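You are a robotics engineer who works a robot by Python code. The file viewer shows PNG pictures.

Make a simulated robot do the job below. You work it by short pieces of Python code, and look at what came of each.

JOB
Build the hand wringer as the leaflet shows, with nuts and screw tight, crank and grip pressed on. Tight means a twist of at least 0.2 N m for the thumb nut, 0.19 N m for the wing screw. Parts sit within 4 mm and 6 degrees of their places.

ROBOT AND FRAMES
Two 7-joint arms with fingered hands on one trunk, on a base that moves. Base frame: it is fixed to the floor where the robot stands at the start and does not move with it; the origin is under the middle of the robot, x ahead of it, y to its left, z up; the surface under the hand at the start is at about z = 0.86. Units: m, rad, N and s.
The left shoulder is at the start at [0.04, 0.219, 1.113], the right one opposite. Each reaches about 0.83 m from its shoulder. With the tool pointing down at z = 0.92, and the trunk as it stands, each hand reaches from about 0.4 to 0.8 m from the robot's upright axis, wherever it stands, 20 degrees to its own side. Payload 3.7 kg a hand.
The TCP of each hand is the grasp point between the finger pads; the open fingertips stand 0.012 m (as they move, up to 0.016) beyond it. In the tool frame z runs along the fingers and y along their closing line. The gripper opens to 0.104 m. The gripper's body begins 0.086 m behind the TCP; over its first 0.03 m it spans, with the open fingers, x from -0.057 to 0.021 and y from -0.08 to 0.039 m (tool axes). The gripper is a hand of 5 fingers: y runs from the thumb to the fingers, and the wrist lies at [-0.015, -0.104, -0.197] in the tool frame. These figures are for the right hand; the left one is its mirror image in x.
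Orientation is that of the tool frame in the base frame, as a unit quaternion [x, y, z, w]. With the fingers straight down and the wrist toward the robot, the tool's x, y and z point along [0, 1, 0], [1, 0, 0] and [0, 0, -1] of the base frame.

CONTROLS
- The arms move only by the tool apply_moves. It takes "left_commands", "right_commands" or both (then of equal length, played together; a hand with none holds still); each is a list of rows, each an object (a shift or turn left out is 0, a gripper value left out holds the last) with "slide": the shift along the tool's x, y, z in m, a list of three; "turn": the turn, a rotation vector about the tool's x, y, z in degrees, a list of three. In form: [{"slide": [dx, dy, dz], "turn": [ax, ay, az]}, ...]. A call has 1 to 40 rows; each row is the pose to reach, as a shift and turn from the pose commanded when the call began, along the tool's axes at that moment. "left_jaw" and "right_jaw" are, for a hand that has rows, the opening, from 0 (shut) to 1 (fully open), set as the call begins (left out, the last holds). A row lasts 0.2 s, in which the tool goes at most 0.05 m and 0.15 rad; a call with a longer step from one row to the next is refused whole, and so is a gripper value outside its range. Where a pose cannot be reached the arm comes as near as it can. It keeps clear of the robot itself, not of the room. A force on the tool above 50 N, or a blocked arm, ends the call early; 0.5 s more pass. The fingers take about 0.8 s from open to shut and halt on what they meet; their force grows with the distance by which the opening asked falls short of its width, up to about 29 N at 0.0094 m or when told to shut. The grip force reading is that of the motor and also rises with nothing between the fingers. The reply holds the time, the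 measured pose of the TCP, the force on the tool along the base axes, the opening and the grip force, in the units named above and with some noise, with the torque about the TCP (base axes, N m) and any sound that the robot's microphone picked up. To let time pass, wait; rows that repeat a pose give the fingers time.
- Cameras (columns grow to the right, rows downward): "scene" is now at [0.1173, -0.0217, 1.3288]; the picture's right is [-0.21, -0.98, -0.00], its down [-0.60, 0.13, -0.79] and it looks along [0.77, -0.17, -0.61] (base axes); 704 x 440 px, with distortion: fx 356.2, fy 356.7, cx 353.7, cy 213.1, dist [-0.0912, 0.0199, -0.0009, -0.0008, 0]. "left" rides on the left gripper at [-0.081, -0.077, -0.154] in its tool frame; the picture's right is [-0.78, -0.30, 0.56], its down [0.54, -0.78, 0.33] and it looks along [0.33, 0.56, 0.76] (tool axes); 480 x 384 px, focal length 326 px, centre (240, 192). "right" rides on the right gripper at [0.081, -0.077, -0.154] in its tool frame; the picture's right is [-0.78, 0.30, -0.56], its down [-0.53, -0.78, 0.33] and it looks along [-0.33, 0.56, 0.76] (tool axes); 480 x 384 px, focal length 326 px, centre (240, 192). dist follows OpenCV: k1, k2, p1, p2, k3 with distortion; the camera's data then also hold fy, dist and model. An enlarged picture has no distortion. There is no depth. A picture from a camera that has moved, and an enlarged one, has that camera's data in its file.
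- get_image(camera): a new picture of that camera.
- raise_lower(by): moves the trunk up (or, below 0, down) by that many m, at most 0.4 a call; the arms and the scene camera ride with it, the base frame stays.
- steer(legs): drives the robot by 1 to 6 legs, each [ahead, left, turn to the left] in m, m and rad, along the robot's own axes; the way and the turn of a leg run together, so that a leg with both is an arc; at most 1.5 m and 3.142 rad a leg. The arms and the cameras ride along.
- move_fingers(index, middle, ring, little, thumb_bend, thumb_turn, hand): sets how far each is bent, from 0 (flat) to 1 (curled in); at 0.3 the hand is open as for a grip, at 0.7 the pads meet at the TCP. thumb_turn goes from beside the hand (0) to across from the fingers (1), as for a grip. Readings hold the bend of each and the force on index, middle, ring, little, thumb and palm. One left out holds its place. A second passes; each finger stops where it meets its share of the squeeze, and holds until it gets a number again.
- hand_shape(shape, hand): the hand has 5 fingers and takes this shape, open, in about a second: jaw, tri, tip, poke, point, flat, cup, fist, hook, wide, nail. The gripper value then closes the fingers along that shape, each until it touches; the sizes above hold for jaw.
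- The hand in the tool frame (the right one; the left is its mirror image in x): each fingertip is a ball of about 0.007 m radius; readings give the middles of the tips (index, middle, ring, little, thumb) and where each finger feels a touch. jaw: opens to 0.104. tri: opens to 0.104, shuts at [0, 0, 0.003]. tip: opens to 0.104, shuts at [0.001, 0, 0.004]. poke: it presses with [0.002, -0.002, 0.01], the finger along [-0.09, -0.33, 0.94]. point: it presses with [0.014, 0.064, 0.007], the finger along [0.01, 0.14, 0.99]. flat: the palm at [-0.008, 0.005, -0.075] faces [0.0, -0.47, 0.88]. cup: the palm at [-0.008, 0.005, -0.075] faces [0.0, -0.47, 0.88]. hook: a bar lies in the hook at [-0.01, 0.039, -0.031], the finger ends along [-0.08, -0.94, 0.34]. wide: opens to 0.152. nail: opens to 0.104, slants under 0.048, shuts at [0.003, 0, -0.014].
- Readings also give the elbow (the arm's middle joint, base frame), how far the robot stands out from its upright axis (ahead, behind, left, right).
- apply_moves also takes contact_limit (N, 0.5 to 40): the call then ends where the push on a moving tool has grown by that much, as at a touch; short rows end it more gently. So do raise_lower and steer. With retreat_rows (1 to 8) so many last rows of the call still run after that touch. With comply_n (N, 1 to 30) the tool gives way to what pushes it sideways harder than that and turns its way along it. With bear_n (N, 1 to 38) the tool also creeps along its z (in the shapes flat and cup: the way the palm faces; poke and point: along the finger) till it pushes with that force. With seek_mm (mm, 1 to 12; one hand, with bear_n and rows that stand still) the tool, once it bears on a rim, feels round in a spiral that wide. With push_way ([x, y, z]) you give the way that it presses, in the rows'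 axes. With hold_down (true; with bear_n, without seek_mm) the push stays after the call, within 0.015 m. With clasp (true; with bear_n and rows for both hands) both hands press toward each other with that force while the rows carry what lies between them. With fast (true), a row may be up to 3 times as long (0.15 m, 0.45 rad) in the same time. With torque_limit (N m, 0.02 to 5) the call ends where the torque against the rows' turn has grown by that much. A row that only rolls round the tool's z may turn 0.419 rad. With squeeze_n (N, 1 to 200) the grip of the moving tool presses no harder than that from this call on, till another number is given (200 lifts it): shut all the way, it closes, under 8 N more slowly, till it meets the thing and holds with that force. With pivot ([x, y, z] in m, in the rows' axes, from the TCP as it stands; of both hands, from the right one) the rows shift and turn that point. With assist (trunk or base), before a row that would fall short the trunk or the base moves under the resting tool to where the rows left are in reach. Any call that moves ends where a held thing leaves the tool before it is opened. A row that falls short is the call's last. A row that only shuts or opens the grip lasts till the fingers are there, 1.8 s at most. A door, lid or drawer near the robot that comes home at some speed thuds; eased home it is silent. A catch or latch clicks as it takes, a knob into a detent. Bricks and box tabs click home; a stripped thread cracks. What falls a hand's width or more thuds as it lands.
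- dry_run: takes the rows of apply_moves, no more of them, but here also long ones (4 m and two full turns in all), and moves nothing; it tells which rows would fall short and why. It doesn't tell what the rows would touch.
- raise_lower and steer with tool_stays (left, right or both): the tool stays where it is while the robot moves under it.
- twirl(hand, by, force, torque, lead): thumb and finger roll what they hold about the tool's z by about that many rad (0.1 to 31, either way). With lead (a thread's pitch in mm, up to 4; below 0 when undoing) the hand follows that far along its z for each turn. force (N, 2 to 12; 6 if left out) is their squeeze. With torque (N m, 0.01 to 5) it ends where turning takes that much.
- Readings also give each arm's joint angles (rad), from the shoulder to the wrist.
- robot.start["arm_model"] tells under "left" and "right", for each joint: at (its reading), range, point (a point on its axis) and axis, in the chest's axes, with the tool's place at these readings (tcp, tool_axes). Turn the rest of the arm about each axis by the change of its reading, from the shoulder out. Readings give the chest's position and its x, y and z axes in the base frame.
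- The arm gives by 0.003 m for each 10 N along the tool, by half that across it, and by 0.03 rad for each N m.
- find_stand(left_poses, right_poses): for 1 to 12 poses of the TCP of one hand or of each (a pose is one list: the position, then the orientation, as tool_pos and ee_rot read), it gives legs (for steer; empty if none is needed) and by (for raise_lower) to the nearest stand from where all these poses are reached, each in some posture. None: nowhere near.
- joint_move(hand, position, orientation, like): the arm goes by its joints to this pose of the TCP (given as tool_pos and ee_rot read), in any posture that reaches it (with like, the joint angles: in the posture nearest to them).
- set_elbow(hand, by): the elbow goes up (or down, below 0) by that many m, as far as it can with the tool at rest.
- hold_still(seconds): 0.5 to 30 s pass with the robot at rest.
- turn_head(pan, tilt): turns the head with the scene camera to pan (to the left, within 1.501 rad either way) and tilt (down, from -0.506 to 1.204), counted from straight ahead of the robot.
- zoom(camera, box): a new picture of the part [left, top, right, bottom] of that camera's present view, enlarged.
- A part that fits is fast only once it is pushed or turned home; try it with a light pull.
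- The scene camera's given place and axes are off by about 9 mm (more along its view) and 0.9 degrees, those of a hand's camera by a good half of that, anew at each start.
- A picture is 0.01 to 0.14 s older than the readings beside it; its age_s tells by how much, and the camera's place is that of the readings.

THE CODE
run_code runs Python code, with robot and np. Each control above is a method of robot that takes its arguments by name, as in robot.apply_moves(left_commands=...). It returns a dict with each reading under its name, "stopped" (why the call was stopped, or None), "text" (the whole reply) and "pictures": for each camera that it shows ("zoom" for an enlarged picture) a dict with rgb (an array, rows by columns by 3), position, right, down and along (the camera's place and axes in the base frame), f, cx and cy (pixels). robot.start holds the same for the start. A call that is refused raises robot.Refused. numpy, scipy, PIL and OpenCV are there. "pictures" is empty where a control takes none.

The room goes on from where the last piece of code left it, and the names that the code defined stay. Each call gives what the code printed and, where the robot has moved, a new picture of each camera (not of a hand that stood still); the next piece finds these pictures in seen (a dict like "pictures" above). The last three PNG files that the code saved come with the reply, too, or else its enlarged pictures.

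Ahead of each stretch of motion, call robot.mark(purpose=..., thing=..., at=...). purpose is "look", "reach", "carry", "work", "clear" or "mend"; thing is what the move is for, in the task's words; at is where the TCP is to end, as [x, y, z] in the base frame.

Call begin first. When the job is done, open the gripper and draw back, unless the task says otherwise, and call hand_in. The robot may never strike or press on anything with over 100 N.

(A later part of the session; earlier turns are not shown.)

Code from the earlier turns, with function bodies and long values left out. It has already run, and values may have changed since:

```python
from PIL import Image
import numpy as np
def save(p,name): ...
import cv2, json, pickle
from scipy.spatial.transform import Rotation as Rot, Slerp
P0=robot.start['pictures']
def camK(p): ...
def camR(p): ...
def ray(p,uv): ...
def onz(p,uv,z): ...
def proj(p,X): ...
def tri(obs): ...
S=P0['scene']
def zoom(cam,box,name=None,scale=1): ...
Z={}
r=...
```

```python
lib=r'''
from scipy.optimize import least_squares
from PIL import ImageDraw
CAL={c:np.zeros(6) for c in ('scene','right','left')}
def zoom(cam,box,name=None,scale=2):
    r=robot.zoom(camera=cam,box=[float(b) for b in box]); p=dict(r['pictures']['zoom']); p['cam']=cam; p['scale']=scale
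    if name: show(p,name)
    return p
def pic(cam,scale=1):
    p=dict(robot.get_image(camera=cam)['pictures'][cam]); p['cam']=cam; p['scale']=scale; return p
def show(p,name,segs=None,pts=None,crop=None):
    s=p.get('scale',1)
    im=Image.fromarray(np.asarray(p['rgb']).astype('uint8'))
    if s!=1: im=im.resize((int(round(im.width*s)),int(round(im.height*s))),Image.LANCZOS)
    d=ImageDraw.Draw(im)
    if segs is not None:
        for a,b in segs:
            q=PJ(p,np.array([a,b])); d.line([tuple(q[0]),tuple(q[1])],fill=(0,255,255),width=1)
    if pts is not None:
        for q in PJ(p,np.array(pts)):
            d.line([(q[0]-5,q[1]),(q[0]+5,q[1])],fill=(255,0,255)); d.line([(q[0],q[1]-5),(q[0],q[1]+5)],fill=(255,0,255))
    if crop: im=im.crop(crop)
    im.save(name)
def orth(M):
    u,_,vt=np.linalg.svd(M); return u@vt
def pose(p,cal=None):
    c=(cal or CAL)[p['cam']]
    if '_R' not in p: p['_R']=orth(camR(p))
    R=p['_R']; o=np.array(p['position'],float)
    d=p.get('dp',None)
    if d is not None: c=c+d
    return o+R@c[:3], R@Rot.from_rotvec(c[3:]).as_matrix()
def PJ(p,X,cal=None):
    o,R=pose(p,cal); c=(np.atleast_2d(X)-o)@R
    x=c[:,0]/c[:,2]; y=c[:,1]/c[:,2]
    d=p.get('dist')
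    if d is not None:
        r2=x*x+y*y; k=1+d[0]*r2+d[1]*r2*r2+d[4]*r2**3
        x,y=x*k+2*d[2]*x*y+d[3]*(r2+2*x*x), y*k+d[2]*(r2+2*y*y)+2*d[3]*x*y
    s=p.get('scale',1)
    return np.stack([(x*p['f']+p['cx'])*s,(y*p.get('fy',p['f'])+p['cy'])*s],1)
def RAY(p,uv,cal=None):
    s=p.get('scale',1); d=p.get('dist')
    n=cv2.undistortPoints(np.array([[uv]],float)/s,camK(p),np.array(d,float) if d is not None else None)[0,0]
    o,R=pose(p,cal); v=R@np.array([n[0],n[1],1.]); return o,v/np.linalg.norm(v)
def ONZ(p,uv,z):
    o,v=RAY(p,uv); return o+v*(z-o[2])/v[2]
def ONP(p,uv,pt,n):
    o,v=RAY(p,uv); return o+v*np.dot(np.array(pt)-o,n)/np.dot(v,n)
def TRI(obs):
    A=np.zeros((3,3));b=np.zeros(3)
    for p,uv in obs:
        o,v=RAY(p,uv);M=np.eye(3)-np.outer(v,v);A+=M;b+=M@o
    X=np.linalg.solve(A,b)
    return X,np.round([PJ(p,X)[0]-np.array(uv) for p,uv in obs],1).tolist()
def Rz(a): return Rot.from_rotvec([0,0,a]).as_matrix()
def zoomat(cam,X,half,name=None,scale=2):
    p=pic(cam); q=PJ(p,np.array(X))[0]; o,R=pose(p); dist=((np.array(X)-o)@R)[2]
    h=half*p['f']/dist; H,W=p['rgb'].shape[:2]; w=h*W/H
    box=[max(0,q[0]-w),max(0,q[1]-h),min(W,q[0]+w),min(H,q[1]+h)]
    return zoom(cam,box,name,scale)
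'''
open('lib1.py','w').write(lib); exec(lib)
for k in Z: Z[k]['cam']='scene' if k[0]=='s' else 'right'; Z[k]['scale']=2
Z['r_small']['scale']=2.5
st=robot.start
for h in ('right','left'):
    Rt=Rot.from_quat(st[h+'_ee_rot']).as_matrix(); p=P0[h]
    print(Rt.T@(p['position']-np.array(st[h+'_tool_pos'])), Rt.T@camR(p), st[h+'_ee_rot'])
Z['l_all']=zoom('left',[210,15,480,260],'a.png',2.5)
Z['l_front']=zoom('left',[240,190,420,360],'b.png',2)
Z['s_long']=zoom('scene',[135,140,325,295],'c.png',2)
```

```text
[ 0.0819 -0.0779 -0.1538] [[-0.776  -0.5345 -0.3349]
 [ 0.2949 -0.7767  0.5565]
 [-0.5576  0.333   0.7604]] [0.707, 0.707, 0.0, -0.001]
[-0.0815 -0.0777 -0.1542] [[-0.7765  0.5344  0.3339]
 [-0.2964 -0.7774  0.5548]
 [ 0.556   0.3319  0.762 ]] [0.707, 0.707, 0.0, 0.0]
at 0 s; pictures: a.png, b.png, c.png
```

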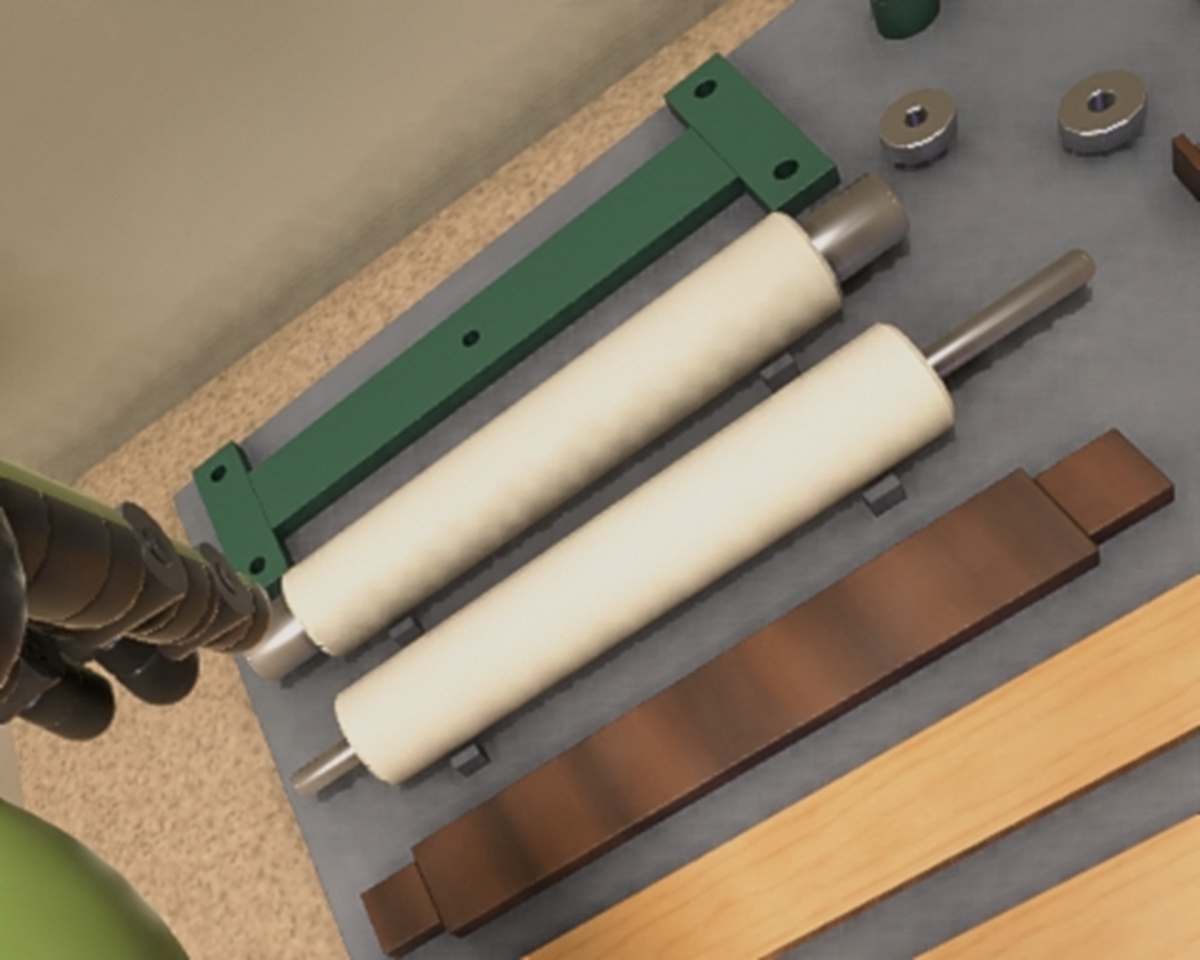

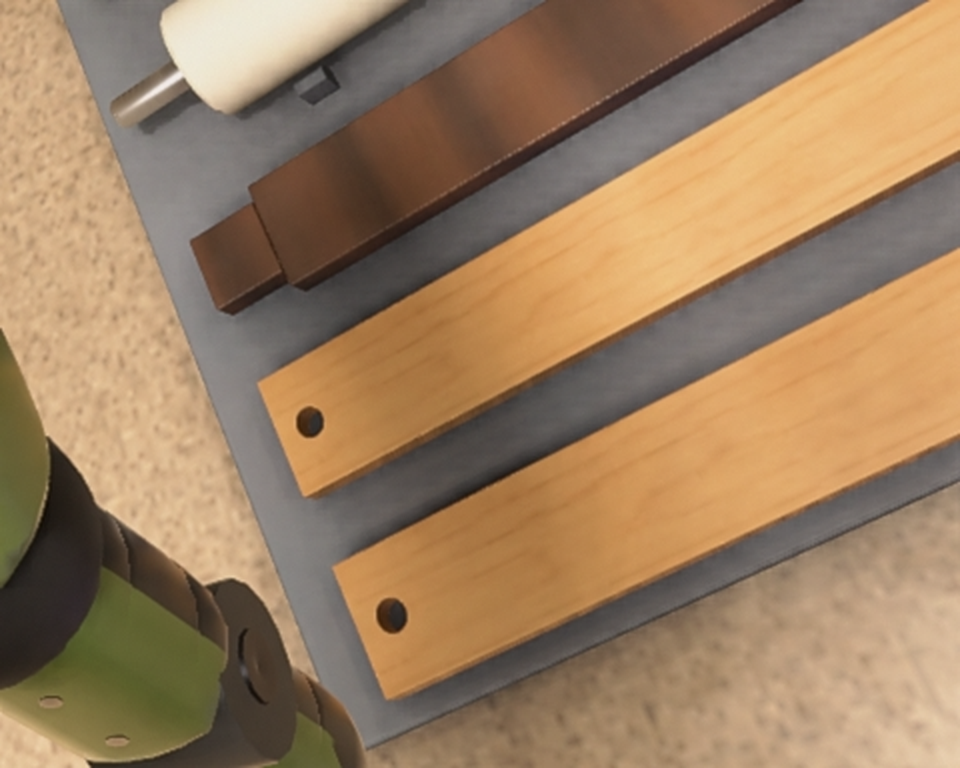

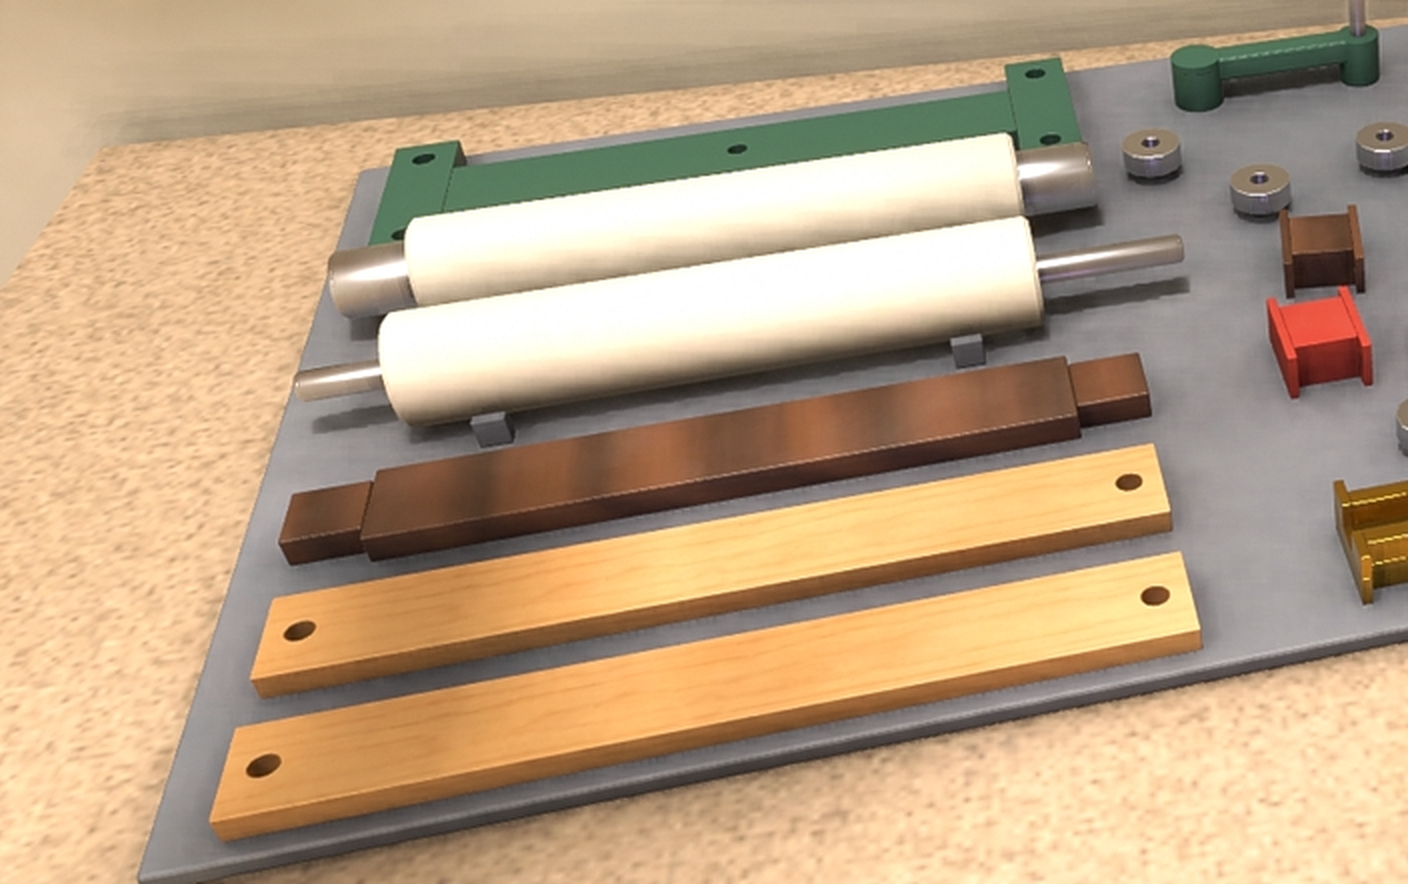

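```python
lib2=r'''
PAR={}; PRI={}; OBS=[]
def par(n,v,s=1.0): PAR[n]=v; PRI[n]=(v,s)
def ob(p,uv,fn,sig=1.5): OBS.append((p,np.array(uv,float),fn,sig))
def local(name,expr,zb='zm'):
    code=compile(expr,'e','eval')
    def fn(q):
        l=eval(code,{},q); a=q[name+'_a']; c,s=np.cos(a),np.sin(a)
        return np.array([q[name+'_x']+c*l[0]-s*l[1],q[name+'_y']+s*l[0]+c*l[1],q[zb]+l[2]])
    fn.name=name+':'+expr
    return fn
def obl(p,name,d,zb='zm',sig=1.5):
    for e,uv in d.items(): ob(p,uv,local(name,e,zb),sig)
EXTRA=[]
PICS={}
def regpic(p,key,st=0.0004,sr=0.001):
    p['key']=key
    if key not in PICS:
        PICS[key]=[]
        for i in range(6): par('dp_%s_%d'%(key,i),0.,st if i<3 else sr)
    PICS[key].append(p)
def setq(q):
    for c in CAL: CAL[c]=np.array([q['%s%d'%(c,i)] for i in range(6)])
    for k,ps in PICS.items():
        d=np.array([q['dp_%s_%d'%(k,i)] for i in range(6)])
        for p in ps: p['dp']=d
def solve(free=None,verbose=True):
    names=list(PAR) if free is None else [n for n in PAR if free(n)]
    groups={}
    for o in OBS: groups.setdefault(id(o[0]),[]).append(o)
    def res(x,raw=False):
        q=dict(PAR); q.update(zip(names,x)); setq(q); out=[];rw=[]
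        for g in groups.values():
            X=np.array([o[2](q) for o in g]); e=PJ(g[0][0],X)-np.array([o[1] for o in g])
            out.append((e/np.array([o[3] for o in g])[:,None]).ravel())
            if raw: rw+=list(zip(g,e))
        if raw: return rw
        for f in EXTRA: out.append(np.atleast_1d(f(q)))
        out.append(np.array([(q[n]-PRI[n][0])/PRI[n][1] for n in names]))
        return np.concatenate(out)
    r=least_squares(res,[PAR[n] for n in names],x_scale=0.001,loss='soft_l1',f_scale=2.0,max_nfev=60)
    PAR.update(zip(names,r.x)); setq(PAR)
    C=np.linalg.pinv(r.jac.T@r.jac); global SD; SD=dict(zip(names,np.sqrt(np.diag(C))))
    rw=res(r.x,True); e=np.array([x[1] for x in rw])
    if verbose:
        print('rms px',np.sqrt((e**2).mean()),'n',len(e))
        for o,x in rw:
            if np.linalg.norm(x)>3.5*o[3]: print('  big',o[0].get('key'),getattr(o[2],'name',''),o[1],np.round(x,1))
def pr(*pre):
    print('; '.join('%s %.4f±%.4f'%(n,PAR[n],SD.get(n,0)) for n in PAR if any(n.startswith(x) for x in pre)))
'''
open('lib2.py','w').write(lib2); exec(lib2)
for c,(a,b) in dict(scene=(0.006,0.010),right=(0.0035,0.006),left=(0.0035,0.006)).items():
    for i in range(6): par('%s%d'%(c,i),0.,a if i<3 else b)
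for k in Z:
    Z[k]['cam']={'s':'scene','r':'right','l':'left'}[k[0]]; regpic(Z[k],k[0]+'0')
par('zt',0.875);par('mt',0.004,0.002);par('zm',0.879)
EXTRA.append(lambda q:(q['zm']-q['zt']-q['mt'])/0.0001)
for n,v in dict(F_x=0.56,F_y=-0.51,F_a=0,bu=0.08,bv=0.15,bt=0.012,V=0.125,t=0.012,U=0.04,s=0.014,hs=0.08,H=0.2,ch=0.003,su=0.028,sl=0.02,pu=0.06,hb=0.09,pl=0.012).items(): par(n,v)
obl(Z['s_upR'],'F',{'U,-V+t,bt':(596,598),'-U,-V+t,bt':(771,739),'-U,-V-t,bt':(828,731),'U,-V+t,hs':(670,443),'-U,-V+t,hs':(862,575),'s,-V+t,hs':(732,484),'-s,-V+t,hs':(791,526),'s,-V-t,hs':(785,480),'s,-V+t,H-ch':(895,160),'s,-V-t,H-ch':(958,152),'su,-V,H':(897,123),'su,-V,H+sl':(927,54),'-su,-V,H':(1063,197),'-pu,-V,hb':(985,549),'-pu,-V,hb+pl':(1001,519),'pu,-V,hb':(680,356),'pu,-V,hb+pl':(691,328),'-U,V+t,bt':(87,828),'-U,V-t,bt':(148,821),'-U,V+t,hs':(134,665),'s,V+t,hs':(50,562),'-s,V+t,hs':(88,612),'-pu,V,hb':(219,642),'-pu,V,hb+pl':(228,609),'su,V,H':(144,192),'-bu,-bv,bt':(929,800),'-bu,-bv,0':(912,833),'bu,-bv,bt':(610,542)},'zt',2)
obl(Z['s_upL'],'F',{'bu,bv,bt':(446,520),'bu,bv,0':(441,551),'-bu,bv,bt':(638,810),'-bu,bv,0':(632,844),'U,V+t,bt':(514,568),'-U,V+t,bt':(622,725),'-U,V-t,bt':(685,718),'U,V+t,hs':(550,413),'-U,V+t,hs':(671,562),'s,V+t,hs':(587,458),'-s,V+t,hs':(625,507)},'zt',2)
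obl(Z['r_upL'],'F',{'U,V+t,bt':(379,181),'-U,V+t,bt':(268,448),'-U,V-t,bt':(336,489),'s,V+t,hs':(500,197),'-s,V+t,hs':(466,288),'s,V-t,hs':(562,245),'U,V+t,hs':(531,107),'-U,V+t,hs':(422,400),'bu,bv,bt':(389,65)},'zt',2)
for n,v in dict(La=0.021,Wb=0.017,Wi=0.013,wa=0.013,hbr=0.022,hrd=0.018,hbn=0.015).items(): par(n,v)
def obj(n,x,y,a=0): par(n+'_x',x);par(n+'_y',y);par(n+'_a',a)
obj('br1',0.6,-0.12);obj('br2',0.6,-0.19);obj('rd1',0.7,-0.12);obj('rd2',0.7,-0.19);obj('bn1',0.75,-0.12);obj('bn2',0.63,-0.24,1.57)
def blk(p,n,h,l):
    keys=['La,Wb,H_','La,Wi,H_','La,-Wi,H_','La,-Wb,H_','-La,Wb,H_','-La,Wi,H_','-La,Wb,0','-La,Wi,0','-La,-Wi,H_','-La,-Wb,H_','-La,-Wi,0','-La,-Wb,0','-wa,Wi,H_','-wa,-Wi,H_','wa,Wi,H_','wa,-Wi,H_']
    obl(p,n,{k.replace('H_',h):uv for k,uv in zip(keys,l) if uv is not None})
p=Z['s_small']
blk(p,'br1','hbr',[(348,608),(366,605),(510,580),(528,577),(401,762),(421,758),(406,854),(426,851),(572,727),(591,724),(574,821),(593,818)])
blk(p,'br2','hbr',[(728,540),(746,537),(885,512),(902,509),(798,683),(818,680),(797,777),(816,774),(962,654),(981,651),(958,747),(976,744)])
blk(p,'rd1','hrd',[(215,245),(232,242),(359,222),(375,219),(256,363),(274,360),(262,442),(279,439),(407,337),(424,334),(409,417),(427,414),(267,342),(396,319),(240,259),(366,238)])
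blk(p,'rd2','hrd',[(553,190),(570,187),(692,167),(708,164),(608,303),(625,300),(609,382),(626,379),(753,278),(770,275),(752,358),(768,355),(615,281),(740,258),(581,204),(702,183)])
blk(p,'bn1','hbn',[(239,66),(255,65),(377,57),(393,55),(248,173),(266,172),(253,242),(270,241),(392,163),(409,162),(394,231),(411,229),(264,152),(389,144)])
k2=['La,-Wb,hbn','La,-Wi,hbn','-La,-Wb,hbn','-La,-Wi,hbn','La,Wi,hbn','La,Wb,hbn','-La,Wi,hbn','-La,Wb,hbn','La,Wb,0','-La,Wb,0']
obl(p,'bn2',dict(zip(k2,[(922,406),(927,416),(1133,374),(1138,384),(969,500),(974,511),(1187,466),(1193,476),(972,583),(1186,547)])))
p=Z['r_small']
blk(p,'br1','hbr',[(217,232),(238,244),(394,346),(414,358),(73,420),(94,433),(48,487),(68,499),(261,533),(283,546),(232,597),(253,609)])
blk(p,'br2','hbr',[(627,493),(646,505),(785,596),(804,607),(510,683),(530,695),(471,738),(491,750),(680,783),(700,795),(637,835),(656,847)])
blk(p,'rd2','hrd',[(905,39),(922,50),(1040,138),(1056,148),(814,185),(832,197),(778,241),(795,253),(958,285),(975,297),(917,337),(934,348)])
obl(p,'bn2',dict(zip(k2,[(949,531),(940,544),(1144,669),(1136,682),(879,654),(870,668),(1081,792),(1073,806),(834,706),(1031,838)])))
par('hn',0.014)
for n,x,y in (('nA',.65,-.15),('nB',.82,-.07),('nC',.79,-.11),('nD',.82,-.16)): obj(n,x,y); PRI[n+'_a']=(0,0.001)
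for k,n,uv in [('s_small','nA',(545,470)),('r_small','nA',(580,273)),('s_long','nB',(1151,141)),('s_back','nB',(188,611)),('l_all','nB',(916,117)),('s_long','nC',(1260,178)),('s_back','nC',(477,707)),('l_all','nC',(1101,101)),('s_back','nD',(808,594))]: obl(Z[k],n,{'0,0,hn':uv})
obj('bd1',0.59,0.1);obj('bd2',0.65,0.1);obj('bar',0.7,0.1);obj('beam',0.88,0.1)
for n,v in dict(dw=0.018,dl=0.14,dh=0.008,aw=0.018,al=0.11,atw=0.013,atl=0.14,ah=0.012,mh=0.012,mU=0.04,mt2=0.013).items(): par(n,v)
p=Z['s_long']
obl(p,'bd1',{'0,V,dh':(263,765),'0,-V,dh':(1155,595),'dw,dl,dh':(235,728),'-dw,dl,dh':(210,821),'dw,-dl,dh':(1181,551),'-dw,-dl,dh':(1200,630),'-dw,dl,0':(222,841),'-dw,-dl,0':(1200,648)})
obl(p,'bd2',{'0,V,dh':(299,630),'0,-V,dh':(1128,481),'dw,dl,dh':(273,599),'-dw,dl,dh':(251,681),'dw,-dl,dh':(1153,444),'-dw,-dl,dh':(1171,512),'-dw,dl,0':(261,699),'-dw,-dl,0':(1171,530)})
obl(p,'bar',{'atw,atl,ah':(291,495),'-atw,atl,ah':(279,541),'-atw,atl,0':(289,564),'aw,al,ah':(377,471),'-aw,al,ah':(363,539),'aw,-al,ah':(1065,357),'-aw,-al,ah':(1078,416),'-aw,-al,0':(1080,437),'atw,-atl,ah':(1138,353),'-atw,-atl,ah':(1149,393),'-atw,-atl,0':(1151,415)})
obl(p,'beam',{'su,V,mh':(423,158),'0,0,mh':(737,149),'su,-V,mh':(1035,73),'-su,-V,mh':(1050,139),'mU,V+mt2,mh':(396,149),'mU,V-mt2,mh':(460,141),'mU,-V+mt2,mh':(1005,65),'mU,-V-mt2,mh':(1060,58)})
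p=Z['l_front']
obl(p,'bd1',{'0,V,dh':(391,614),'dw,dl,dh':(333,568),'-dw,dl,dh':(387,698)})
obl(p,'bd2',{'0,V,dh':(310,421),'dw,dl,dh':(258,383),'-dw,dl,dh':(304,496)})
obl(p,'bar',{'atw,atl,ah':(190,241),'-atw,atl,ah':(221,308),'aw,al,ah':(249,187),'-aw,al,ah':(292,283)})
p=Z['l_all']
obl(p,'bar',{'atw,atl,ah':(360,897),'-atw,atl,ah':(387,953),'aw,al,ah':(412,848),'-aw,al,ah':(447,931),'aw,-al,ah':(1021,468),'-aw,-al,ah':(1098,545),'atw,-atl,ah':(1114,428),'-atw,-atl,ah':(1173,485)})
obl(p,'beam',{'su,V,mh':(219,473),'-su,V,mh':(257,565),'0,0,mh':(471,338),'su,-V,mh':(705,89),'-su,-V,mh':(786,169),'mU,V+mt2,mh':(192,470),'mU,V-mt2,mh':(233,441),'mU,-V+mt2,mh':(665,97),'mU,-V-mt2,mh':(716,54),'-mU,-V-mt2,mh':(836,166),'-mU,-V+mt2,mh':(778,208)})
import time; t0=time.time()
solve(); print(time.time()-t0)
print('; '.join('%s %.4f±%.4f'%(n,PAR[n],SD[n]) for n in PAR if not n.startswith('dp_')))
```

```text
rms px 1.2563650638865507 n 247
  big s0 F:-bu,-bv,bt [929. 800.] [ 7.1 -5.9]
11.425212383270264
scene0 0.0040±0.0030; scene1 0.0019±0.0036; scene2 -0.0045±0.0043; scene3 -0.0010±0.0016; scene4 -0.0017±0.0039; scene5 0.0276±0.0032; right0 -0.0011±0.0027; right1 -0.0031±0.0030; right2 0.0073±0.0033; right3 -0.0039±0.0032; right4 -0.0027±0.0028; right5 0.0083±0.0039; left0 -0.0011±0.0031; left1 0.0014±0.0028; left2 -0.0047±0.0036; left3 0.0052±0.0037; left4 -0.0093±0.0033; left5 -0.0109±0.0041; zt 0.8750±0.0077; mt 0.0046±0.0009; zm 0.8797±0.0075; F_x 0.5499±0.0047; F_y -0.5108±0.0076; F_a -0.0711±0.0049; bu 0.0859±0.0014; bv 0.1607±0.0025; bt 0.0180±0.0007; V 0.1366±0.0021; t 0.0117±0.0003; U 0.0470±0.0008; s 0.0150±0.0003; hs 0.0926±0.0015; H 0.2253±0.0035; ch 0.0053±0.0006; su 0.0322±0.0006; sl 0.0232±0.0008; pu 0.0699±0.0011; hb 0.1175±0.0019; pl 0.0119±0.0007; La 0.0202±0.0003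; Wb 0.0160±0.0002; Wi 0.0127±0.0002; wa 0.0136±0.0003; hbr 0.0206±0.0003; hrd 0.0185±0.0003; hbn 0.0165±0.0003; br1_x 0.6010±0.0046; br1_y -0.1248±0.0030; br1_a 0.0233±0.0053; br2_x 0.6026±0.0046; br2_y -0.1930±0.0035; br2_a 0.0221±0.0053; rd1_x 0.7182±0.0061; rd1_y -0.1224±0.0032; rd1_a 0.0169±0.0061; rd2_x 0.7198±0.0061; rd2_y -0.1905±0.0037; rd2_a 0.0219±0.0055; bn1_x 0.7822±0.0070; bn1_y -0.1360±0.0034; bn1_a -0.1344±0.0065; bn2_x 0.6391±0.0051; bn2_y -0.2431±0.0041; bn2_a 1.5552±0.0058; hn 0.0144±0.0006; nA_x 0.6576±0.0053; nA_y -0.1522±0.0033; nA_a 0.0000±0.0010; nB_x 0.8793±0.0083; nB_y -0.0784±0.0035; nB_a -0.0000±0.0010; nC_x 0.8358±0.0077; nC_y -0.1199±0.0035; nC_a 0.0000±0.0010; nD_x 0.8569±0.0081; nD_y -0.1797±0.0039; nD_a 0.0000±0.0010; bd1_x 0.5894±0.0044; bd1_y 0.0943±0.0035; bd1_a 0.0216±0.0051; bd2_x 0.6498±0.0052; bd2_y 0.0957±0.0036; bd2_a 0.0219±0.0052; bar_x 0.7108±0.0059; bar_y 0.0969±0.0037; bar_a 0.0233±0.0050; beam_x 0.9278±0.0091; beam_y 0.1017±0.0043; beam_a 0.0224±0.0054; dw 0.0192±0.0003; dl 0.1479±0.0022; dh 0.0089±0.0004; aw 0.0187±0.0004; al 0.1235±0.0019; atw 0.0132±0.0003; atl 0.1508±0.0023; ah 0.0103±0.0005; mh 0.0115±0.0007; mU 0.0454±0.0008; mt2 0.0129±0.0003
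at 0 s; pictures: none, as the robot has not moved
```

```python
robot.mark(purpose='look',thing='the floor and the table legs, before driving',at=list(st['right_tool_pos']))
r=robot.turn_head(pan=-0.45,tilt=1.15)
print(r['text'])
Sd=pic('scene',2); show(Sd,'a.png')
```

```text
clock: 1.3
left_tool_pos: [0.5901, 0.147, 1.164]
left_ee_rot: [0.707, 0.707, -0.001, -0.001]
left_contact_force: [-0.3, 1.2, 0.0]
left_moment: [0.02, 0.02, 0.04]
left_width: 0.1037
left_gripper_force: 0.0
left_shape: jaw
left_bend: [0.3, 0.3, 0.3, 0.3, 0.3, 0.97]
left_finger forces: [0.0, 0.0, 0.0, 0.0, 0.1, 0.1]
left_fingertips: [[-0.0051, 0.0586, 0.003], [0.0108, 0.0592, 0.0046], [0.0276, 0.06, -0.0003], [0.0432, 0.0579, -0.0188], [-0.0003, -0.0587, 0.0018]]
left_joint angles: [1.658, 0.337, -0.78, 1.288, 0.866, -1.899, 0.614]
left_elbow: [0.3417, 0.3099, 1.1568]
right_tool_pos: [0.4218, -0.2499, 1.145]
right_ee_rot: [0.707, 0.707, 0.0, -0.002]
right_contact_force: [0.3, 0.4, 0.0]
right_moment: [-0.03, 0.04, 0.04]
right_width: 0.1033
right_gripper_force: 0.0
right_shape: jaw
right_bend: [0.3, 0.3, 0.3, 0.3, 0.3, 0.97]
right_finger forces: [0.0, 0.0, 0.1, 0.0, 0.0, 0.0]
right_fingertips: [[0.0062, 0.0578, 0.0028], [-0.0111, 0.0594, 0.0043], [-0.027, 0.0586, -0.0007], [-0.0434, 0.0569, -0.0188], [0.0002, -0.0584, 0.0026]]
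right_joint angles: [1.627, 0.915, -0.747, 2.007, -1.768, 2.009, -2.239]
right_elbow: [0.2416, -0.461, 1.1403]
trunk travel left (down, up): [-0.35, 0.121]
robot x, y, heading: [0.0015, 0.0024, 0.002]
stands out: [0.666, 0.373, 0.389, 0.542]
chest position: [0.0023, -0.0007, 1.1124]
chest axes: [[1.0, 0.0, -0.0023], [0.0, 1.0, 0.0008], [0.0023, -0.0008, 1.0]]
head pan, tilt: [-0.452, 1.148]
at 1 s; pictures: scene, a.png
```

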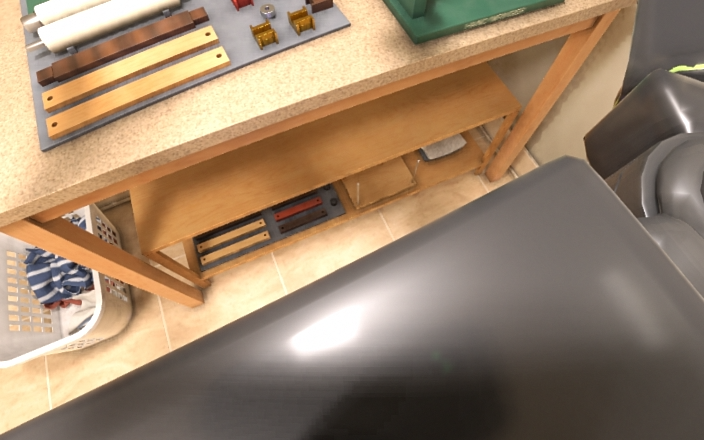

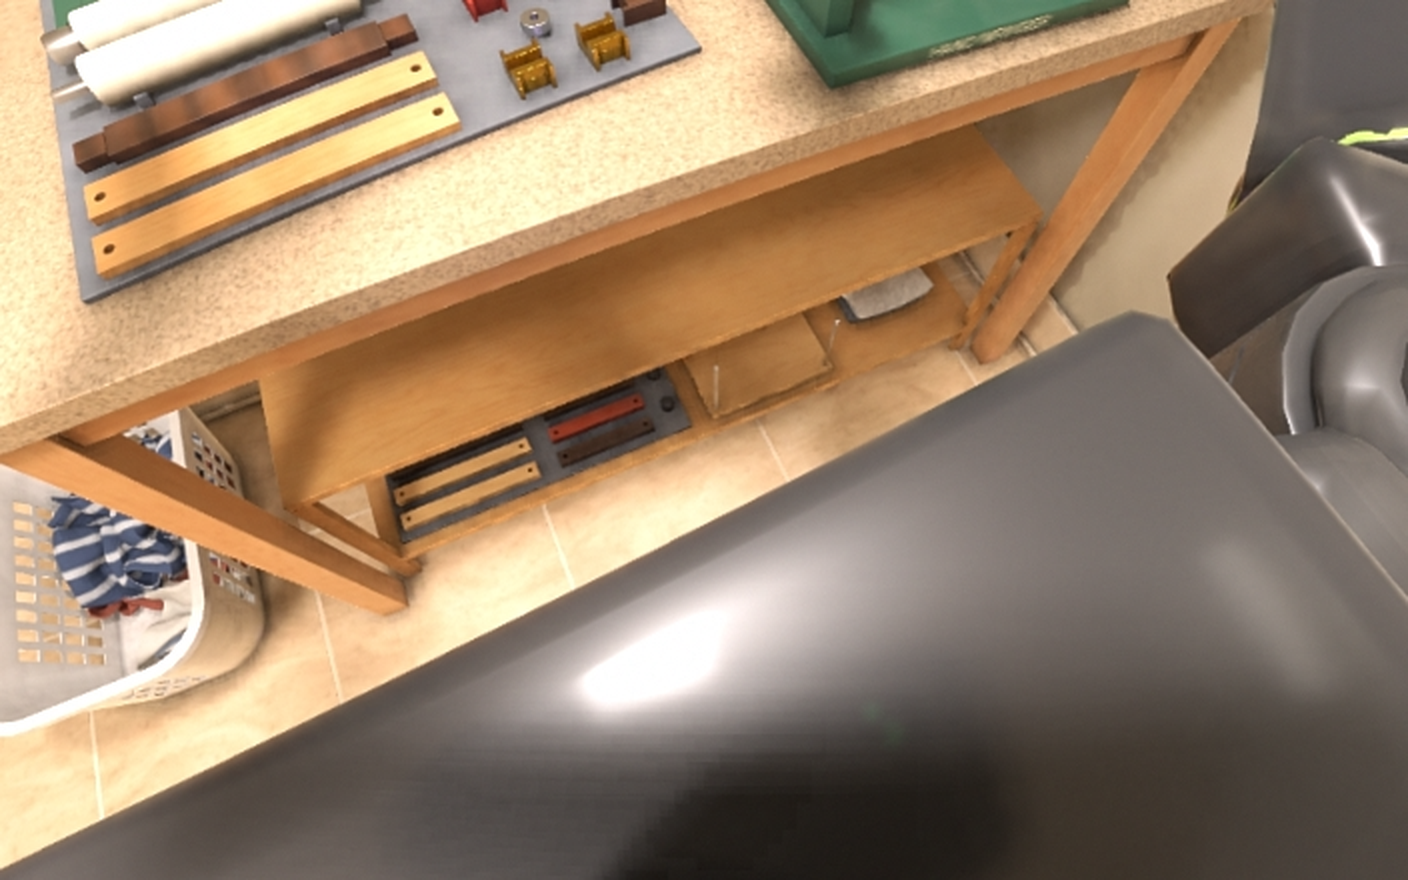

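```python
regpic(Sd,'s1')
for n,uv in dict(legL=(395,612),legR=(985,362),shelfL=(412,575),shelfR=(958,348),basket=(265,630),basket2=(150,700),wall=(1075,335),wall2=(1030,355)).items(): print(n,ONZ(Sd,uv,0.))
for n,uv in dict(edgeL=(30,418),edgeM=(600,205),edgeR=(1210,5)).items(): print(n,ONZ(Sd,uv,0.875))
Z['s1a']=zoom('scene',[190,0,370,75],'a.png',2); regpic(Z['s1a'],'s1')
Z['s1b']=zoom('scene',[25,65,130,155],'b.png',1); regpic(Z['s1b'],'s1')
lib3=r'''
AM=robot.start['arm_model']
def fk(h,q,full=False):
    m=AM[h]; R=np.eye(3); t=np.zeros(3); pts=[];axs=[]
    for i in range(7):
        a=R@np.array(m['axis'][i]); a/=np.linalg.norm(a); p=R@np.array(m['point'][i])+t
        pts.append(p);axs.append(a)
        Ri=Rot.from_rotvec(a*(q[i]-m['at'][i])).as_matrix()
        R=Ri@R; t=Ri@(t-p)+p
    T=R@np.array(m['tcp'])+t; Rt=R@orth(np.array(m['tool_axes']).T)
    return (T,Rt,np.array(pts),np.array(axs)) if full else (T,Rt)
def ik(h,P,R,base,q0=None,tries=1,margin=0.05):
    # base=(x,y,heading,chest z)
    Rb=Rz(base[2]); Pc=Rb.T@(np.array(P)-np.array([base[0],base[1],base[3]])); Rc=Rb.T@R
    rg=np.array(AM[h]['range']); lo=rg[:,0]+margin; hi=rg[:,1]-margin; best=None
    rs=np.random.RandomState(0)
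    for k in range(tries):
        q=np.clip(np.array(q0 if q0 is not None else AM[h]['at']),lo,hi) if k==0 else rs.uniform(lo,hi)
        for it in range(60):
            T,Rt,pts,axs=fk(h,q,True)
            e=np.r_[Pc-T,0.2*Rot.from_matrix(Rc@Rt.T).as_rotvec()]
            if np.linalg.norm(e)<2e-4: break
            J=np.vstack([np.cross(axs,T-pts).T,0.2*axs.T])
            for _ in range(3):
                dq=J.T@np.linalg.solve(J@J.T+2e-4*np.eye(6),e)
                bad=((q<=lo)&(dq<0))|((q>=hi)&(dq>0))
                if not bad.any(): break
                J[:,bad]=0
            dq*=min(1,0.3/max(1e-9,np.abs(dq).max())); q=np.clip(q+dq,lo,hi)
        err=np.linalg.norm(e)
        if best is None or err<best[1]-1e-4: best=(q.copy(),err,Rb@pts[3]+np.array([base[0],base[1],base[3]]))
        if err<5e-4: break
    return best
R0=np.array([[0,1,0],[1,0,0],[0,0,-1.]])
def RD(yaw_deg,lean=None):
    R=Rz(np.radians(yaw_deg))@R0
    if lean is not None: R=Rot.from_rotvec(np.radians(lean)).as_matrix()@R
    return R
def W(n,l,zb='zm'):
    return Rz(PAR[n+'_a'])@np.array(l,float)+np.array([PAR[n+'_x'],PAR[n+'_y'],PAR[zb]])
def FW(u,v,w): return W('F',[u,v,w],'zt')
'''
open('lib3.py','w').write(lib3); exec(lib3)
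for h in AM:
    p=np.array(AM[h]['point']); print(h,np.linalg.norm(p[3]-p[1]),np.linalg.norm(p[5]-p[3]),np.linalg.norm(p[6]-p[5]), orth(np.array(AM[h]['tool_axes']).T).T@(p[5]-AM[h]['tcp']))
```

```text
legL [0.5283 0.3954 0.    ]
legR [ 0.4557 -0.8611  0.    ]
shelfL [0.5794 0.3448 0.    ]
shelfR [ 0.5096 -0.8298  0.    ]
basket [0.606  0.6295 0.    ]
basket2 [0.5785 0.8616 0.    ]
wall [ 0.4184 -1.0779  0.    ]
wall2 [ 0.4247 -0.9578 -0.    ]
edgeL [0.469  0.3078 0.875 ]
edgeM [ 0.4426 -0.1233  0.875 ]
edgeR [ 0.4094 -0.7324  0.875 ]
left 0.3178363100717097 0.29347546745852543 0.054960713241369044 [ 0.015  -0.1044 -0.1972]
right 0.3178100218684112 0.293472196298048 0.05502126861496377 [-0.015  -0.1044 -0.1973]
at 1 s; pictures: a.png, b.png
```

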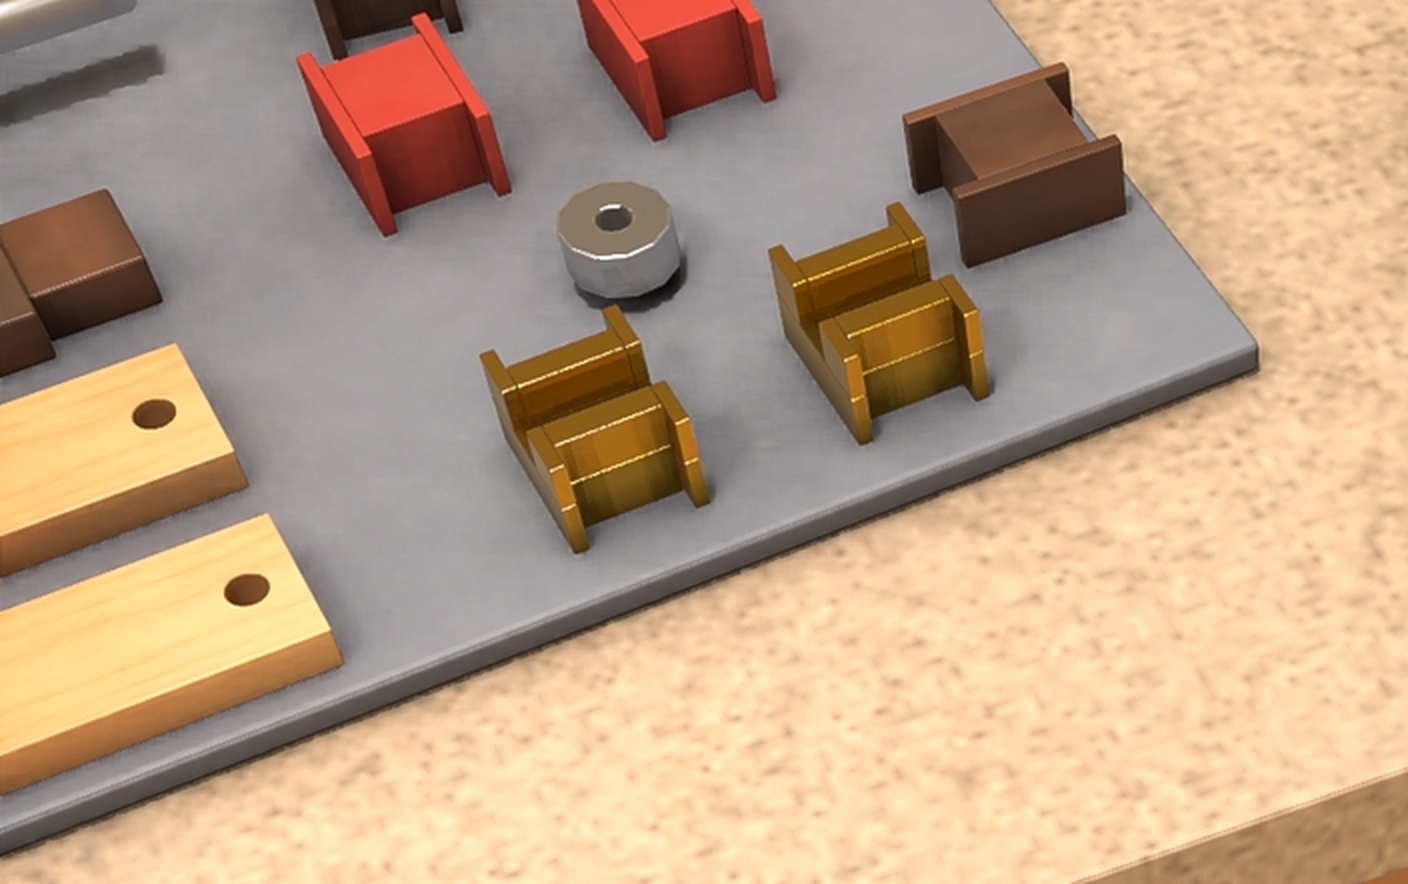

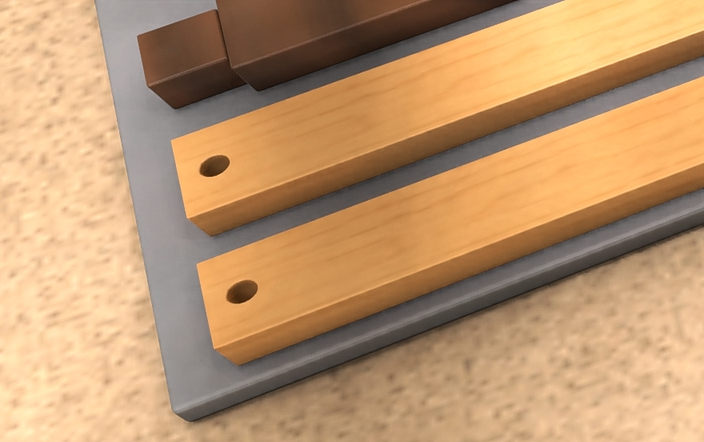

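```python
p=Z['s1a']
blk(p,'br1','hbr',[(479,355),(495,350),(604,310),(619,305),(547,473),(564,467),(572,553),(588,547),(676,424),(692,419),(694,507),(710,501)])
blk(p,'br2','hbr',[(769,249),(784,244),(887,207),(901,202),(843,361),(860,355),(858,444),(874,438),(962,315),(978,310),(974,401),(990,396)])
blk(p,'rd1','hrd',[(296,58),(311,53),(412,19),(427,14),(357,158),(373,153),(382,236),(397,231),(474,116),(489,111),(497,196),(511,191)])
obl(p,'bn2',dict(zip(k2,[(902,116),(908,125),(1062,63),(1068,71),(952,188),(958,198),(1115,134),(1122,143),(967,266),(1126,211)])))
obl(p,'nA',{'0,0,hn':(613,217)})
obl(p,'bd1',{'0,-V,dh':(247,589),'dw,-dl,dh':(268,512),'-dw,-dl,dh':(331,632),'-dw,-dl,0':(344,663)})
obl(p,'bd2',{'0,-V,dh':(154,413),'dw,-dl,dh':(176,343),'-dw,-dl,dh':(234,451),'-dw,-dl,0':(248,487)})
p=Z['s1b']
obl(p,'bd1',{'0,V,dh':(242,291),'dw,dl,dh':(196,263),'-dw,dl,dh':(214,348),'-dw,dl,0':(241,364)},sig=1)
obl(p,'bd2',{'0,V,dh':(214,165),'dw,dl,dh':(171,140),'-dw,dl,dh':(187,217),'-dw,dl,0':(214,236)},sig=1)
solve(); pr('scene','right','left','z','F_','V','H','br')
for z in (0,0.15,0.3): print(z,ONZ(Sd,(575,592),z),ONZ(Sd,(800,478),z))
def PQ(P,R): return list(map(float,P))+list(map(float,Rot.from_matrix(R).as_quat()))
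for x in (0.95,1.0,1.05,1.1,1.15):
    r=robot.find_stand(right_poses=[PQ([x,-0.2,0.92],RD(0))]); print(x,r['text'])
```

```text
rms px 1.2326038367128562 n 310
  big s0 F:-bu,-bv,bt [929. 800.] [ 7.  -5.8]
scene0 0.0037±0.0025; scene1 0.0065±0.0015; scene2 -0.0122±0.0016; scene3 -0.0015±0.0013; scene4 -0.0006±0.0019; scene5 0.0283±0.0022; right0 -0.0006±0.0026; right1 0.0001±0.0020; right2 0.0062±0.0023; right3 -0.0050±0.0025; right4 -0.0023±0.0025; right5 0.0091±0.0025; left0 -0.0044±0.0023; left1 0.0018±0.0027; left2 -0.0035±0.0030; left3 0.0051±0.0030; left4 -0.0095±0.0030; left5 -0.0093±0.0028; zt 0.8646±0.0042; zm 0.8693±0.0041; F_x 0.5512±0.0039; F_y -0.5213±0.0049; F_a -0.0727±0.0029; V 0.1399±0.0011; H 0.2309±0.0019; br1_x 0.6042±0.0041; br1_y -0.1258±0.0027; br1_a 0.0198±0.0034; br2_x 0.6057±0.0041; br2_y -0.1958±0.0030; br2_a 0.0189±0.0034
0 [0.4063 0.0871 0.    ] [ 0.408  -0.3866  0.    ]
0.15 [0.3674 0.0738 0.15  ] [ 0.3689 -0.3451  0.15  ]
0.3 [0.3285 0.0605 0.3   ] [ 0.3298 -0.3036  0.3   ]
0.95 legs: [[0.225, 0.0, 0.0], [0.0, 0.0, 0.524]]
by: 0.0
1.0 legs: [[0.225, 0.0, 0.0], [0.0, 0.0, 1.047]]
by: 0.0
1.05 legs: [[0.225, -0.15, 0.0], [0.0, 0.0, 1.047]]
by: 0.0
1.1 legs: [[0.225, -0.15, 0.0], [0.0, 0.0, 1.047]]
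by: 0.0
1.15 legs: None
by: None
at 1 s; pictures: scene
```

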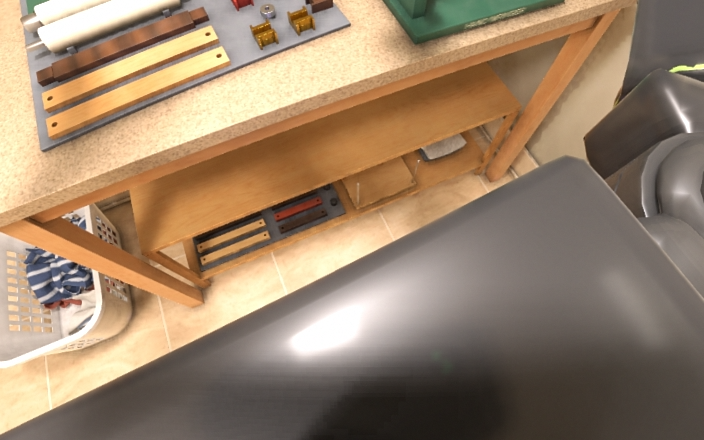

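```python
fa=np.degrees(PAR['F_a']); V=PAR['V'];H=PAR['H']
poses={'br1':(W('br1',[0,0,0.014]),RD(-89)),'br2':(W('br2',[0,0,0.014]),RD(-89)),'rd1':(W('rd1',[0,0,.014]),RD(-89)),'rd2':(W('rd2',[0,0,.014]),RD(-89)),'bn1':(W('bn1',[0,0,.014]),RD(-98)),'bn2':(W('bn2',[0,0,.014]),RD(0)),
 'Lhi':(FW(0,V,H+0.05),RD(-90+fa)),'Llo':(FW(0,V,H-0.06),RD(-90+fa)),'Rhi':(FW(0,-V,H+0.05),RD(-90+fa)),'Rlo':(FW(0,-V,H-0.06),RD(-90+fa)),
 'Chi':(FW(0,0,H+0.06),RD(fa)),'Clo':(FW(0,0,0.115),RD(fa)),'rol1':([0.79,0.1,0.89],RD(1)),'rol2':([0.86,0.1,0.89],RD(1)),'bar':([0.72,0.1,0.88],RD(1)),'beam':([0.94,0.1,0.88],RD(1))}
for base in [(0.15,-0.30,0,1.22),(0.18,-0.36,0,1.22),(0.12,-0.36,-0.15,1.22)]:
    print(base)
    for n,(P,R) in poses.items():
        q,e,el=ik('left',P,R,base,tries=3); print('  ',n,'%.3f'%e,np.round(q,2),np.round(el,2))
r=robot.find_stand(left_poses=[PQ(*poses[k]) for k in ('br1','br2','Lhi','Llo','Rhi','Rlo')]); print(r['text'])
r=robot.find_stand(left_poses=[PQ(*poses[k]) for k in ('br1','rd2','bn1','Lhi','Rhi','Rlo','Chi','Clo','rol1','rol2')]); print(r['text'])
for uv in [(604,375),(630,420),(612,372),(640,415)]: 
    S['cam']='scene'; print(ONZ(S,uv,0.0))
```

```text
(0.15, -0.3, 0, 1.22)
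   br1 0.000 [ 0.71  0.71 -0.73  1.59  1.49 -1.39 -1.01] [0.36 0.12 1.04]
   br2 0.000 [ 0.76  0.58 -0.82  1.6   1.4  -1.34 -0.86] [0.39 0.08 1.03]
   rd1 0.000 [ 1.03  0.41 -0.79  0.87  1.48 -1.46 -1.34] [0.45 0.03 1.08]
   rd2 0.000 [ 1.04  0.31 -0.84  0.88  1.44 -1.39 -1.23] [0.46 0.   1.08]
   bn1 0.027 [ 1.23  0.2  -0.85  0.38  1.48 -1.45 -1.68] [ 0.5  -0.06  1.16]
   bn2 0.000 [ 0.83  0.4  -1.13  1.81  0.34 -1.53  1.13] [0.41 0.03 1.03]
   Lhi 0.000 [ 1.3   0.06 -0.79  1.57  1.44 -1.69 -0.29] [ 0.5  -0.07  1.15]
   Llo 0.000 [ 1.09  0.15 -0.91  1.65  1.33 -1.53 -0.38] [ 0.47 -0.05  1.09]
   Rhi 0.056 [ 1.81 -0.35 -1.53  0.97 -1.23  0.87  2.89] [ 0.46 -0.21  1.32]
   Rlo 0.065 [ 1.66 -0.35 -1.74  1.02 -1.25  0.69  2.89] [ 0.48 -0.21  1.2 ]
   Chi 0.000 [ 1.89 -0.35 -1.43  1.3   1.21 -1.68  1.54] [ 0.46 -0.21  1.32]
   Clo 0.000 [ 1.29 -0.35 -1.47  1.39  0.62 -1.72  1.53] [ 0.47 -0.21  1.14]
   rol1 0.000 [ 0.92  0.73 -0.73  1.03  0.91 -0.98  0.12] [0.39 0.12 1.08]
   rol2 0.002 [ 1.29  0.36 -0.71  0.13  1.01 -0.77 -0.37] [0.48 0.02 1.15]
   bar 0.000 [ 0.69  0.93 -0.69  1.41  0.89 -0.98  0.32] [0.33 0.17 1.08]
   beam 0.070 [ 1.36  0.51 -1.79  0.52 -1.57  0.43 -2.95] [0.49 0.   1.15]
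(0.18, -0.36, 0, 1.22)
   br1 0.000 [ 0.58  0.87 -0.62  1.67  1.58 -1.4  -1.1 ] [0.35 0.09 1.05]
   br2 0.000 [ 0.65  0.75 -0.72  1.72  1.48 -1.36 -0.93] [0.38 0.07 1.04]
   rd1 0.000 [ 0.94  0.58 -0.73  1.02  1.53 -1.5  -1.36] [0.45 0.02 1.07]
   rd2 0.000 [ 0.94  0.49 -0.78  1.09  1.48 -1.44 -1.22] [ 0.46 -0.    1.06]
   bn1 0.034 [ 1.27  0.24 -0.8   0.2   1.46 -1.55 -1.86] [ 0.53 -0.1   1.16]
   bn2 0.000 [ 0.73  0.6  -1.05  2.01  0.36 -1.52  1.1 ] [0.41 0.02 1.02]
   Lhi 0.000 [ 1.23  0.21 -0.71  1.8   1.52 -1.76 -0.21] [ 0.52 -0.09  1.13]
   Llo 0.000 [ 1.01  0.31 -0.83  1.88  1.38 -1.59 -0.34] [ 0.48 -0.06  1.07]
   Rhi 0.004 [ 1.9  -0.35 -1.57  1.03  2.07 -0.99 -0.29] [ 0.49 -0.27  1.32]
   Rlo 0.001 [ 1.6  -0.35 -1.57  1.1   1.75 -0.94 -0.24] [ 0.51 -0.27  1.23]
   Chi 0.000 [ 1.72 -0.21 -1.26  1.64  1.07 -1.93  1.61] [ 0.52 -0.23  1.27]
   Clo 0.000 [ 1.2  -0.19 -1.43  1.72  0.56 -1.88  1.57] [ 0.51 -0.22  1.11]
   rol1 0.000 [ 0.85  0.85 -0.67  1.05  1.03 -0.96 -0.  ] [0.39 0.09 1.09]
   rol2 0.000 [ 1.2   0.52 -0.68  0.3   1.06 -0.85 -0.41] [0.49 0.01 1.13]
   bar 0.000 [ 0.6   1.07 -0.62  1.4   1.05 -0.9   0.18] [0.32 0.13 1.09]
   beam 0.065 [ 1.35  0.54 -1.82  0.44 -1.57  0.45 -2.95] [0.49 0.01 1.15]
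(0.12, -0.36, -0.15, 1.22)
   br1 0.000 [ 0.56  0.95 -0.54  1.53  1.64 -1.38 -1.16] [0.34 0.08 1.07]
   br2 0.000 [ 0.63  0.84 -0.64  1.6   1.54 -1.34 -1.  ] [0.37 0.06 1.05]
   rd1 0.000 [ 1.    0.63 -0.68  0.78  1.53 -1.51 -1.48] [ 0.44 -0.01  1.09]
   rd2 0.000 [ 0.99  0.55 -0.72  0.88  1.5  -1.44 -1.33] [ 0.45 -0.03  1.08]
   bn1 0.031 [ 1.2   0.45 -0.75  0.38  1.46 -1.52 -1.77] [ 0.5  -0.1   1.16]
   bn2 0.000 [ 0.72  0.71 -0.95  1.91  0.42 -1.44  1.08] [0.39 0.02 1.04]
   Lhi 0.000 [ 1.24  0.36 -0.65  1.7   1.52 -1.76 -0.31] [ 0.49 -0.09  1.14]
   Llo 0.000 [ 1.01  0.45 -0.75  1.78  1.41 -1.58 -0.42] [ 0.46 -0.06  1.08]
   Rhi 0.000 [ 1.51 -0.35 -0.89  0.89  1.28 -1.45 -0.36] [ 0.46 -0.31  1.22]
   Rlo 0.000 [ 1.28 -0.29 -1.01  1.    1.19 -1.31 -0.38] [ 0.46 -0.3   1.14]
   Chi 0.000 [ 1.66 -0.04 -1.23  1.59  0.98 -1.94  1.5 ] [ 0.5  -0.23  1.26]
   Clo 0.000 [ 1.11 -0.03 -1.26  1.68  0.44 -1.88  1.41] [ 0.47 -0.22  1.09]
   rol1 0.000 [ 0.89  0.89 -0.62  0.82  1.09 -0.91 -0.12] [0.4  0.06 1.1 ]
   rol2 0.039 [ 1.37  0.83 -1.79  0.64 -1.57  0.52 -2.95] [0.44 0.04 1.17]
   bar 0.000 [ 0.57  1.13 -0.58  1.24  1.13 -0.85  0.13] [0.32 0.12 1.11]
   beam 0.085 [ 1.23  0.54 -1.19  0.11  1.62 -0.54 -0.45] [ 0.46 -0.    1.13]
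legs: [[0.225, -0.45, 0.0]]
by: 0.0
legs: [[0.225, -0.3, 0.0], [0.0, 0.0, -0.524]]
by: 0.1
[ 0.5081 -1.0986  0.    ]
[ 0.3385 -1.0664  0.    ]
[ 0.5089 -1.1391  0.    ]
[ 0.3417 -1.1158  0.    ]
at 1 s; pictures: scene
```

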